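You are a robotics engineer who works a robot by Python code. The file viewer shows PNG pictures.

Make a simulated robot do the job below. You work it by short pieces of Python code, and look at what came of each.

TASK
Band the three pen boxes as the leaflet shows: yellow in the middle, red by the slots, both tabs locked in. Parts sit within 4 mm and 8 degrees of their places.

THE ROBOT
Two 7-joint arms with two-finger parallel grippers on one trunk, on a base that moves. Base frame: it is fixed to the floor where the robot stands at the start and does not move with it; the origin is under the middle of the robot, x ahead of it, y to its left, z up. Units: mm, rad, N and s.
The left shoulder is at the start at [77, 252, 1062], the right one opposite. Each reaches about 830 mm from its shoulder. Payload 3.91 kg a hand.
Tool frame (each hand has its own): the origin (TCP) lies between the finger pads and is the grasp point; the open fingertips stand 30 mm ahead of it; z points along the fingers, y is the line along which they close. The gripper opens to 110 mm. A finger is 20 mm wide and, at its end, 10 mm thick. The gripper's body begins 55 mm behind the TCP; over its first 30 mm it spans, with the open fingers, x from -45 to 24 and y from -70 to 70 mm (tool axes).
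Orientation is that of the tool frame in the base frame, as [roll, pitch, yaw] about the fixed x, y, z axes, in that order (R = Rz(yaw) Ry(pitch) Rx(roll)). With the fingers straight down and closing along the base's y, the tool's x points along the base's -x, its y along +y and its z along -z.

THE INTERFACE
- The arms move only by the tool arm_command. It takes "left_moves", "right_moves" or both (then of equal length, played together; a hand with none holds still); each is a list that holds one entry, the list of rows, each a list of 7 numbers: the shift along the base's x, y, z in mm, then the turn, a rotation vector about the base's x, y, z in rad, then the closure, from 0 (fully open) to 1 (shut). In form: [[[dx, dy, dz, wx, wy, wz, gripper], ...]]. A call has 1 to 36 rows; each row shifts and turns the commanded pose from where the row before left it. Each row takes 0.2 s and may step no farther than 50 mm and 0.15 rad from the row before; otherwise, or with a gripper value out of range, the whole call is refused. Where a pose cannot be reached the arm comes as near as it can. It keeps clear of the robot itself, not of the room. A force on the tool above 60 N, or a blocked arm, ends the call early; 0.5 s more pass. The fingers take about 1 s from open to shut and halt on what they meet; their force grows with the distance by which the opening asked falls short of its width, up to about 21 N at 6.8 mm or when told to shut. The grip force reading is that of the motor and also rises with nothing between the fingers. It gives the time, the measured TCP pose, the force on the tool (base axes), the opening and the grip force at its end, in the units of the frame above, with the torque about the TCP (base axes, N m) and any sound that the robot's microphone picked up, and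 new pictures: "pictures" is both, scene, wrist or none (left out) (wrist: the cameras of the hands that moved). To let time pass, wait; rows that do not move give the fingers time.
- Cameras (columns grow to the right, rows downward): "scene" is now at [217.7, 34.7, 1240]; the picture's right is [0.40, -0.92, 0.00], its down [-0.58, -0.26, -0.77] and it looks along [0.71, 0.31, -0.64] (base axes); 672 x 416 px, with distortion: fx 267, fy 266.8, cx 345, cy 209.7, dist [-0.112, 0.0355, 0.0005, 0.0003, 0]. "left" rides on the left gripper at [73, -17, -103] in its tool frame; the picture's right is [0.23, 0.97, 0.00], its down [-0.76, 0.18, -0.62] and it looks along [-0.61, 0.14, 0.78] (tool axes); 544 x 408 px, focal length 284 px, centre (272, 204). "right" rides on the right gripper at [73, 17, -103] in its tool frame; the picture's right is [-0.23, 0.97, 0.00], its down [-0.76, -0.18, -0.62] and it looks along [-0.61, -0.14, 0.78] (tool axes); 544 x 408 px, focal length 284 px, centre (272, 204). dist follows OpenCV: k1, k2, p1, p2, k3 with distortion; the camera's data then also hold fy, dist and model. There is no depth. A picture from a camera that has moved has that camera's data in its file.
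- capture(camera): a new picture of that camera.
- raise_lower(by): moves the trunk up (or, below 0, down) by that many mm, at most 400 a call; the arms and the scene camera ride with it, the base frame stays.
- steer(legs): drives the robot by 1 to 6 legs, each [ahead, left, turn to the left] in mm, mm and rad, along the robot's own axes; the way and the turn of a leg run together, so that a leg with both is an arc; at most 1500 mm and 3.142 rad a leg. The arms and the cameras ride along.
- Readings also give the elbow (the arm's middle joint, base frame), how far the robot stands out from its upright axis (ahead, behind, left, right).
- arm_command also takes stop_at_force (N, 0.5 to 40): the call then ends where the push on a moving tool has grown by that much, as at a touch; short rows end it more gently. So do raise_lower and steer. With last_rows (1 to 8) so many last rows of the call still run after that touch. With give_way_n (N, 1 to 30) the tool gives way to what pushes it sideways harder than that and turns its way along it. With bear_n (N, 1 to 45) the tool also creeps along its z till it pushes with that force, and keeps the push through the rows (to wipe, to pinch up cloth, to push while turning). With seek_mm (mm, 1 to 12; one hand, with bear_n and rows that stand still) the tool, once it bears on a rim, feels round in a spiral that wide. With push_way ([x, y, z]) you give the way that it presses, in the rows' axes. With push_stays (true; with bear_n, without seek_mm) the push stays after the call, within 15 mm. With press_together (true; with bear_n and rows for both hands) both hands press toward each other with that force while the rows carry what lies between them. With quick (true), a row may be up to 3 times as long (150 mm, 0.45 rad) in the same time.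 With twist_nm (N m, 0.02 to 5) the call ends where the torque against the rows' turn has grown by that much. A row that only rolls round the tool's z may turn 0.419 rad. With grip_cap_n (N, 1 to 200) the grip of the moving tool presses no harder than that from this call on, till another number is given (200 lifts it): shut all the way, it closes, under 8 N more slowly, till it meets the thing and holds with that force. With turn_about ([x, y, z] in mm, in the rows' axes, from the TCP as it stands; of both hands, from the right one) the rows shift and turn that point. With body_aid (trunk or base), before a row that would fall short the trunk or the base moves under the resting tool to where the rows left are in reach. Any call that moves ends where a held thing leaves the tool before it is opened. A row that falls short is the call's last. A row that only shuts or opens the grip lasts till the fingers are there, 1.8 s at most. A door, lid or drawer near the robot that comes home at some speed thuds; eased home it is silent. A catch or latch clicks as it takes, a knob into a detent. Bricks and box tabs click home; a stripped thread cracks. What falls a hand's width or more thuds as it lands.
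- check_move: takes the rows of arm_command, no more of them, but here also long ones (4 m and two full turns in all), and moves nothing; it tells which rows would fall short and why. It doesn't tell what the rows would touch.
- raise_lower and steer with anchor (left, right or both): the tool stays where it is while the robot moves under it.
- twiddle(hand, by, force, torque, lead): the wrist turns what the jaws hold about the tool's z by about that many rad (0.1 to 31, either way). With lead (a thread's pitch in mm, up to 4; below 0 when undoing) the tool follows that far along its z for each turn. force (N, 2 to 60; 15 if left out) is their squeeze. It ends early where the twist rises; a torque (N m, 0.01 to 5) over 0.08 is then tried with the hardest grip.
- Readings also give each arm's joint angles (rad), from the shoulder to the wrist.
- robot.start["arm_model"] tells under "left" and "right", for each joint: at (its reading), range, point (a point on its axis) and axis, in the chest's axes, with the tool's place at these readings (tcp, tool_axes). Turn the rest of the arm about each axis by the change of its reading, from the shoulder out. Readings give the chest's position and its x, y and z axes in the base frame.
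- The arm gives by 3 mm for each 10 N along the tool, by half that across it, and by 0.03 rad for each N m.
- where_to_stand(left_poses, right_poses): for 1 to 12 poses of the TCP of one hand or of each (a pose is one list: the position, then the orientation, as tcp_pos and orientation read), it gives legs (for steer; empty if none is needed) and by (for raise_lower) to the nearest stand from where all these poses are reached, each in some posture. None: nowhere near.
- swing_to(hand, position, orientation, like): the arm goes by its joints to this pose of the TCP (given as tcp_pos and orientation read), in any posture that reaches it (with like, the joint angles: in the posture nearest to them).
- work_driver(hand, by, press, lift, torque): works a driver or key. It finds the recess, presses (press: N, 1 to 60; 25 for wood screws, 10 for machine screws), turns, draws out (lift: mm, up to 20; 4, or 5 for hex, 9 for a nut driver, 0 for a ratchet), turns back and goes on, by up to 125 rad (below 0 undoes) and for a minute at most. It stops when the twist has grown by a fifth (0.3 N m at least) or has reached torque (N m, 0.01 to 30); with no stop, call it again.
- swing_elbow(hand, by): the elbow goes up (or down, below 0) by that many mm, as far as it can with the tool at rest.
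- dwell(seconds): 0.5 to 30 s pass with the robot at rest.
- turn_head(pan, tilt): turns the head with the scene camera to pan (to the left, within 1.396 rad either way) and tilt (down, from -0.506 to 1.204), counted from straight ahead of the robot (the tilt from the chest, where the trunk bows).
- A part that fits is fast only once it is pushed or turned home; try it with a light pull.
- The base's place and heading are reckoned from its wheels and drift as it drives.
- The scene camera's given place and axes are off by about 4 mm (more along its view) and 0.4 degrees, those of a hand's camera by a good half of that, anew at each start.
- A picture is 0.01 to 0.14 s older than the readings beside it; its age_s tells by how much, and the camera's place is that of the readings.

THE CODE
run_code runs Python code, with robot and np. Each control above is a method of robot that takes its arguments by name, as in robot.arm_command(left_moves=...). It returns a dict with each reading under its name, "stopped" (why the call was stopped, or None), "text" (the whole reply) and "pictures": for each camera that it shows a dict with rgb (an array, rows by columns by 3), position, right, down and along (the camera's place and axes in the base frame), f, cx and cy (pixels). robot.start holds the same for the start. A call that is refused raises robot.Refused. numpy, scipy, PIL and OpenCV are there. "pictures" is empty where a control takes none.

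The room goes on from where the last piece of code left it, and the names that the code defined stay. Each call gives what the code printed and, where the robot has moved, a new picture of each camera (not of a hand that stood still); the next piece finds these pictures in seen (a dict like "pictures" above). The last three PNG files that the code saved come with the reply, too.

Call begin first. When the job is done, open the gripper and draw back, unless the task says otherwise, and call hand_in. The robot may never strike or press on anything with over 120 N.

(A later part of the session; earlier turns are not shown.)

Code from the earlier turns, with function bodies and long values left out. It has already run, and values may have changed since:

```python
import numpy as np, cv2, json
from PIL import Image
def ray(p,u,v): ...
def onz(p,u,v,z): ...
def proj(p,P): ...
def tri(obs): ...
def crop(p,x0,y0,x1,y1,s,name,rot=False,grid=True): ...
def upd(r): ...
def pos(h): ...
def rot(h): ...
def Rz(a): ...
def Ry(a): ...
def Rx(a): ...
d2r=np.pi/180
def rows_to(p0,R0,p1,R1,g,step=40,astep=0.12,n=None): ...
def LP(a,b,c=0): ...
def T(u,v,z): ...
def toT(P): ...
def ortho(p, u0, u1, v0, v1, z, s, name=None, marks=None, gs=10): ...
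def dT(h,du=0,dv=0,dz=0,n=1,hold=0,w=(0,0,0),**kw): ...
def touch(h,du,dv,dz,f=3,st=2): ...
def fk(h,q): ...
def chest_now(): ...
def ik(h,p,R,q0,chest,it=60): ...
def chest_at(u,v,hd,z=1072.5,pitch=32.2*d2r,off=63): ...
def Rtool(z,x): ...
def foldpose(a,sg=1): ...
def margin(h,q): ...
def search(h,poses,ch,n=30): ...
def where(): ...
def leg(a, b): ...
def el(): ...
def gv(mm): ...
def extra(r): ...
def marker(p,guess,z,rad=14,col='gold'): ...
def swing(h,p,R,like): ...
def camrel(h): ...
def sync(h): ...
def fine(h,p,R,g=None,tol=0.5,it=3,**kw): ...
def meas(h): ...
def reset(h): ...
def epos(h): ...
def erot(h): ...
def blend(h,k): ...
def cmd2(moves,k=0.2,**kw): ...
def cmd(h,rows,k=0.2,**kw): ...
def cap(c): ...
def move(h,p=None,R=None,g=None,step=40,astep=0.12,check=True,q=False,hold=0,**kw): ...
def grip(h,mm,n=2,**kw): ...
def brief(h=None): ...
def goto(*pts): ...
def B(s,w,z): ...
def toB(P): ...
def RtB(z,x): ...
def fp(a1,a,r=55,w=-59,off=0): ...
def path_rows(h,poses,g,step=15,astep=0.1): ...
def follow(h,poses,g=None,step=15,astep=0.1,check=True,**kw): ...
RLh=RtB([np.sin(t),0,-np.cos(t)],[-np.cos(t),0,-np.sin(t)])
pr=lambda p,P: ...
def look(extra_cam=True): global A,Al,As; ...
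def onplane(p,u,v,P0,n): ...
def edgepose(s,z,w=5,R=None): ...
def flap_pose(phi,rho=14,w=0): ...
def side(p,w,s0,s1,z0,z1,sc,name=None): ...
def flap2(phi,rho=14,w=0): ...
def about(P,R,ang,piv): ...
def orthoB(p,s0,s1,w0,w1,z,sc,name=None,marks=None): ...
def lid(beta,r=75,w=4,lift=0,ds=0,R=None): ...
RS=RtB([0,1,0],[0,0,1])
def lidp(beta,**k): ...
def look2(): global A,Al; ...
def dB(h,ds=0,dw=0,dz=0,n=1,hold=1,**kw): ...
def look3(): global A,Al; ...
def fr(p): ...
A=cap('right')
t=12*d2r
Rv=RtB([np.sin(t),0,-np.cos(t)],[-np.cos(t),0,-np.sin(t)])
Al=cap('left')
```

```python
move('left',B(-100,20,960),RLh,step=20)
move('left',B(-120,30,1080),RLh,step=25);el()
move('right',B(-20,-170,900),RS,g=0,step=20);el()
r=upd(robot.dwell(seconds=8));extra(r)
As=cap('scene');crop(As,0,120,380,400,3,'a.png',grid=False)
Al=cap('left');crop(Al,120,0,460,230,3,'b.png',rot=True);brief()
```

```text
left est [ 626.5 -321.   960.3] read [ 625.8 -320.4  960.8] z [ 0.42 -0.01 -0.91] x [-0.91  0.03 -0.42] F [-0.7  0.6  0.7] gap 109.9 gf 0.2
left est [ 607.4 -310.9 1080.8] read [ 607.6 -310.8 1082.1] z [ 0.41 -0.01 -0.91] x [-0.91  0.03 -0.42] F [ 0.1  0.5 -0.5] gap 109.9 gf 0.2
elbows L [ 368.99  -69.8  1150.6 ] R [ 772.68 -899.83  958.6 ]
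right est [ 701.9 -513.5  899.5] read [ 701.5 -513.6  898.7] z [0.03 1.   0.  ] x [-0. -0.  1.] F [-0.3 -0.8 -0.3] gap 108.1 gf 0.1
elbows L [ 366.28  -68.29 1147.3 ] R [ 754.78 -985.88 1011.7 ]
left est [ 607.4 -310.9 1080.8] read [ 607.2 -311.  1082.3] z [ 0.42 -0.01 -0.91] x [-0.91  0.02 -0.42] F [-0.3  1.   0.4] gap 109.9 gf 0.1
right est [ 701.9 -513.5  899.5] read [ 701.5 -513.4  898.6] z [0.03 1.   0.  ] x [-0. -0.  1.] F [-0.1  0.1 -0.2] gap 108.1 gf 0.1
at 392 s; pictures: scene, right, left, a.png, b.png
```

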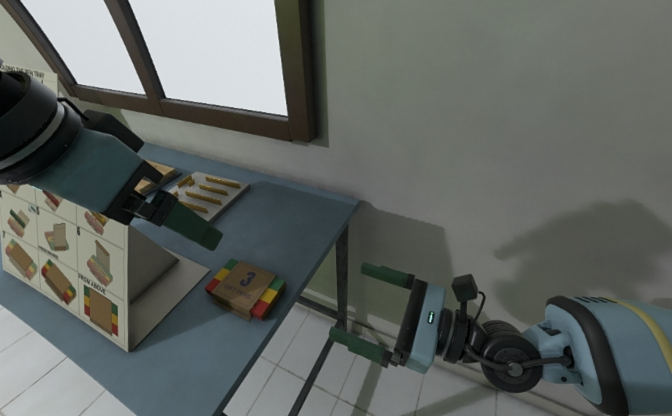

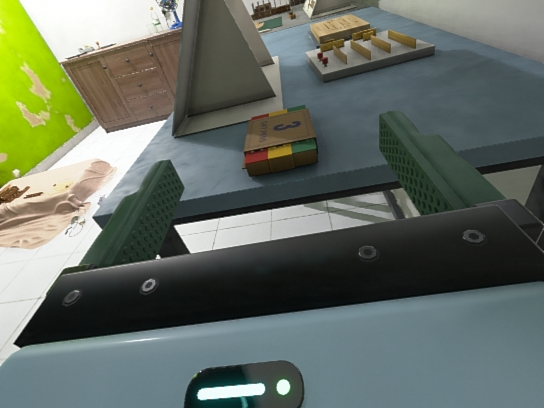

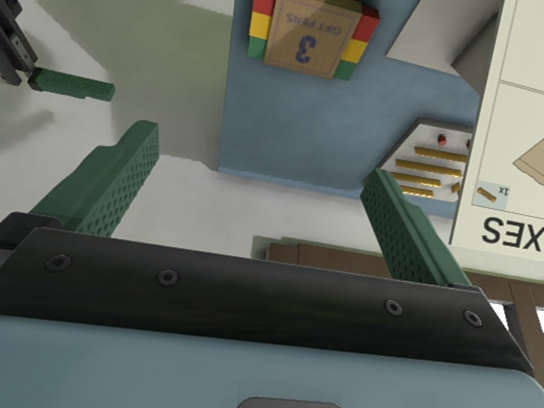

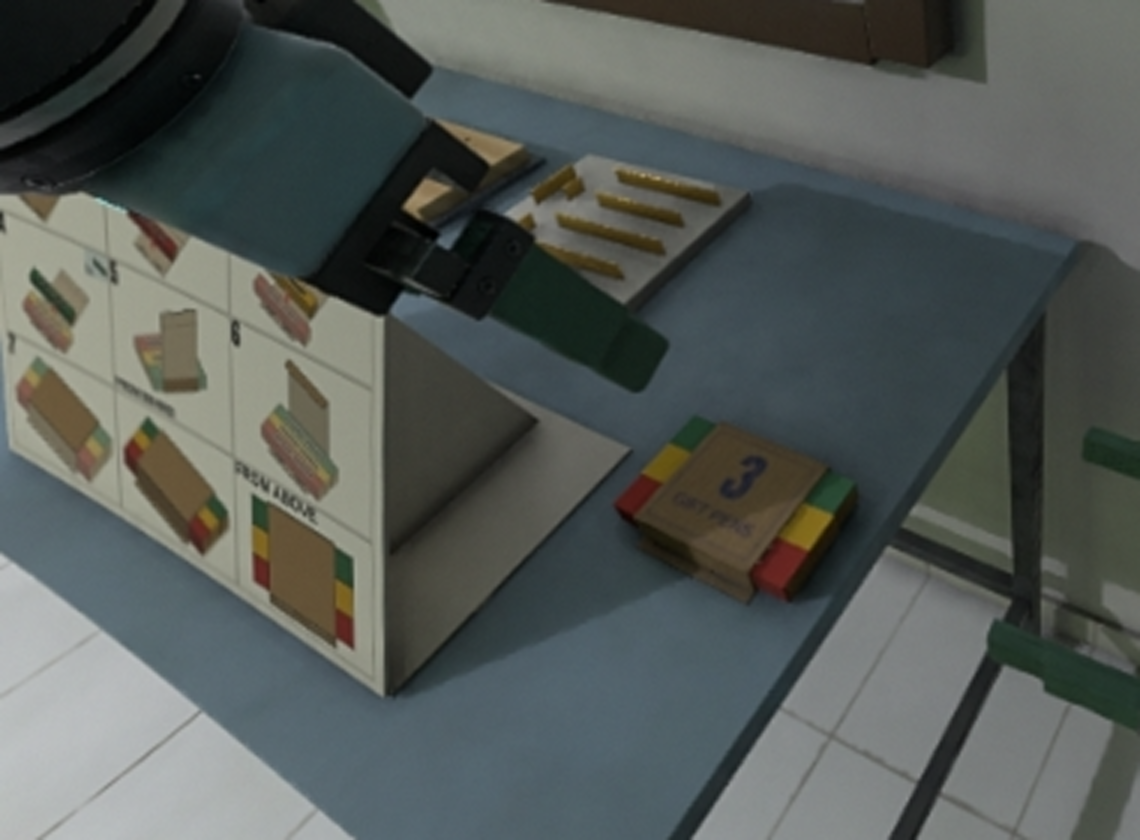

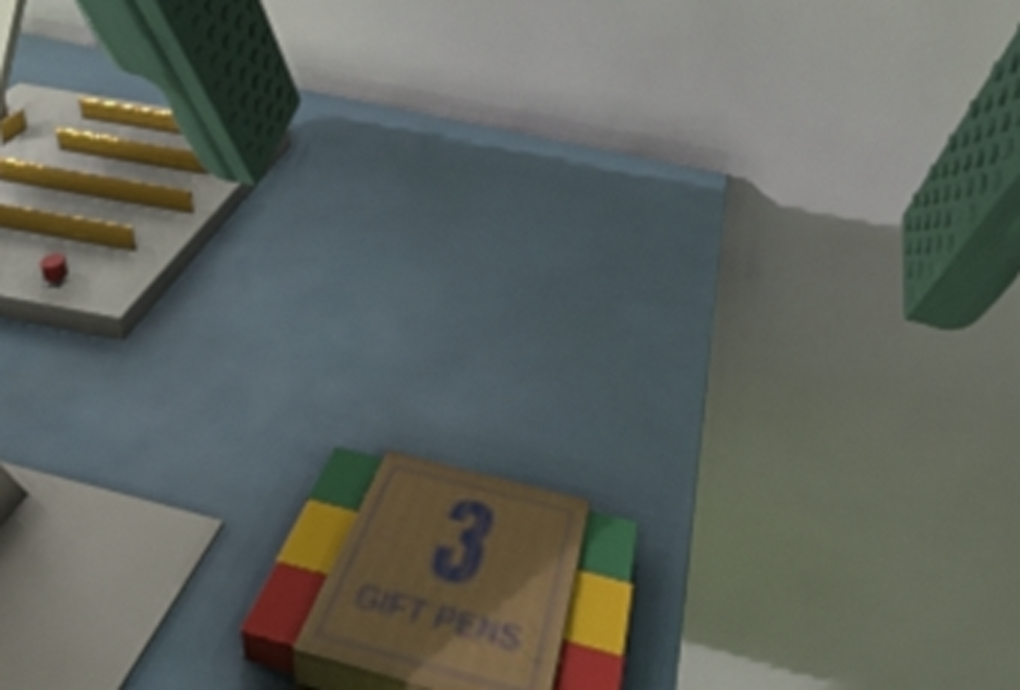

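Request:
hand_in()

```text
Handed in.
```

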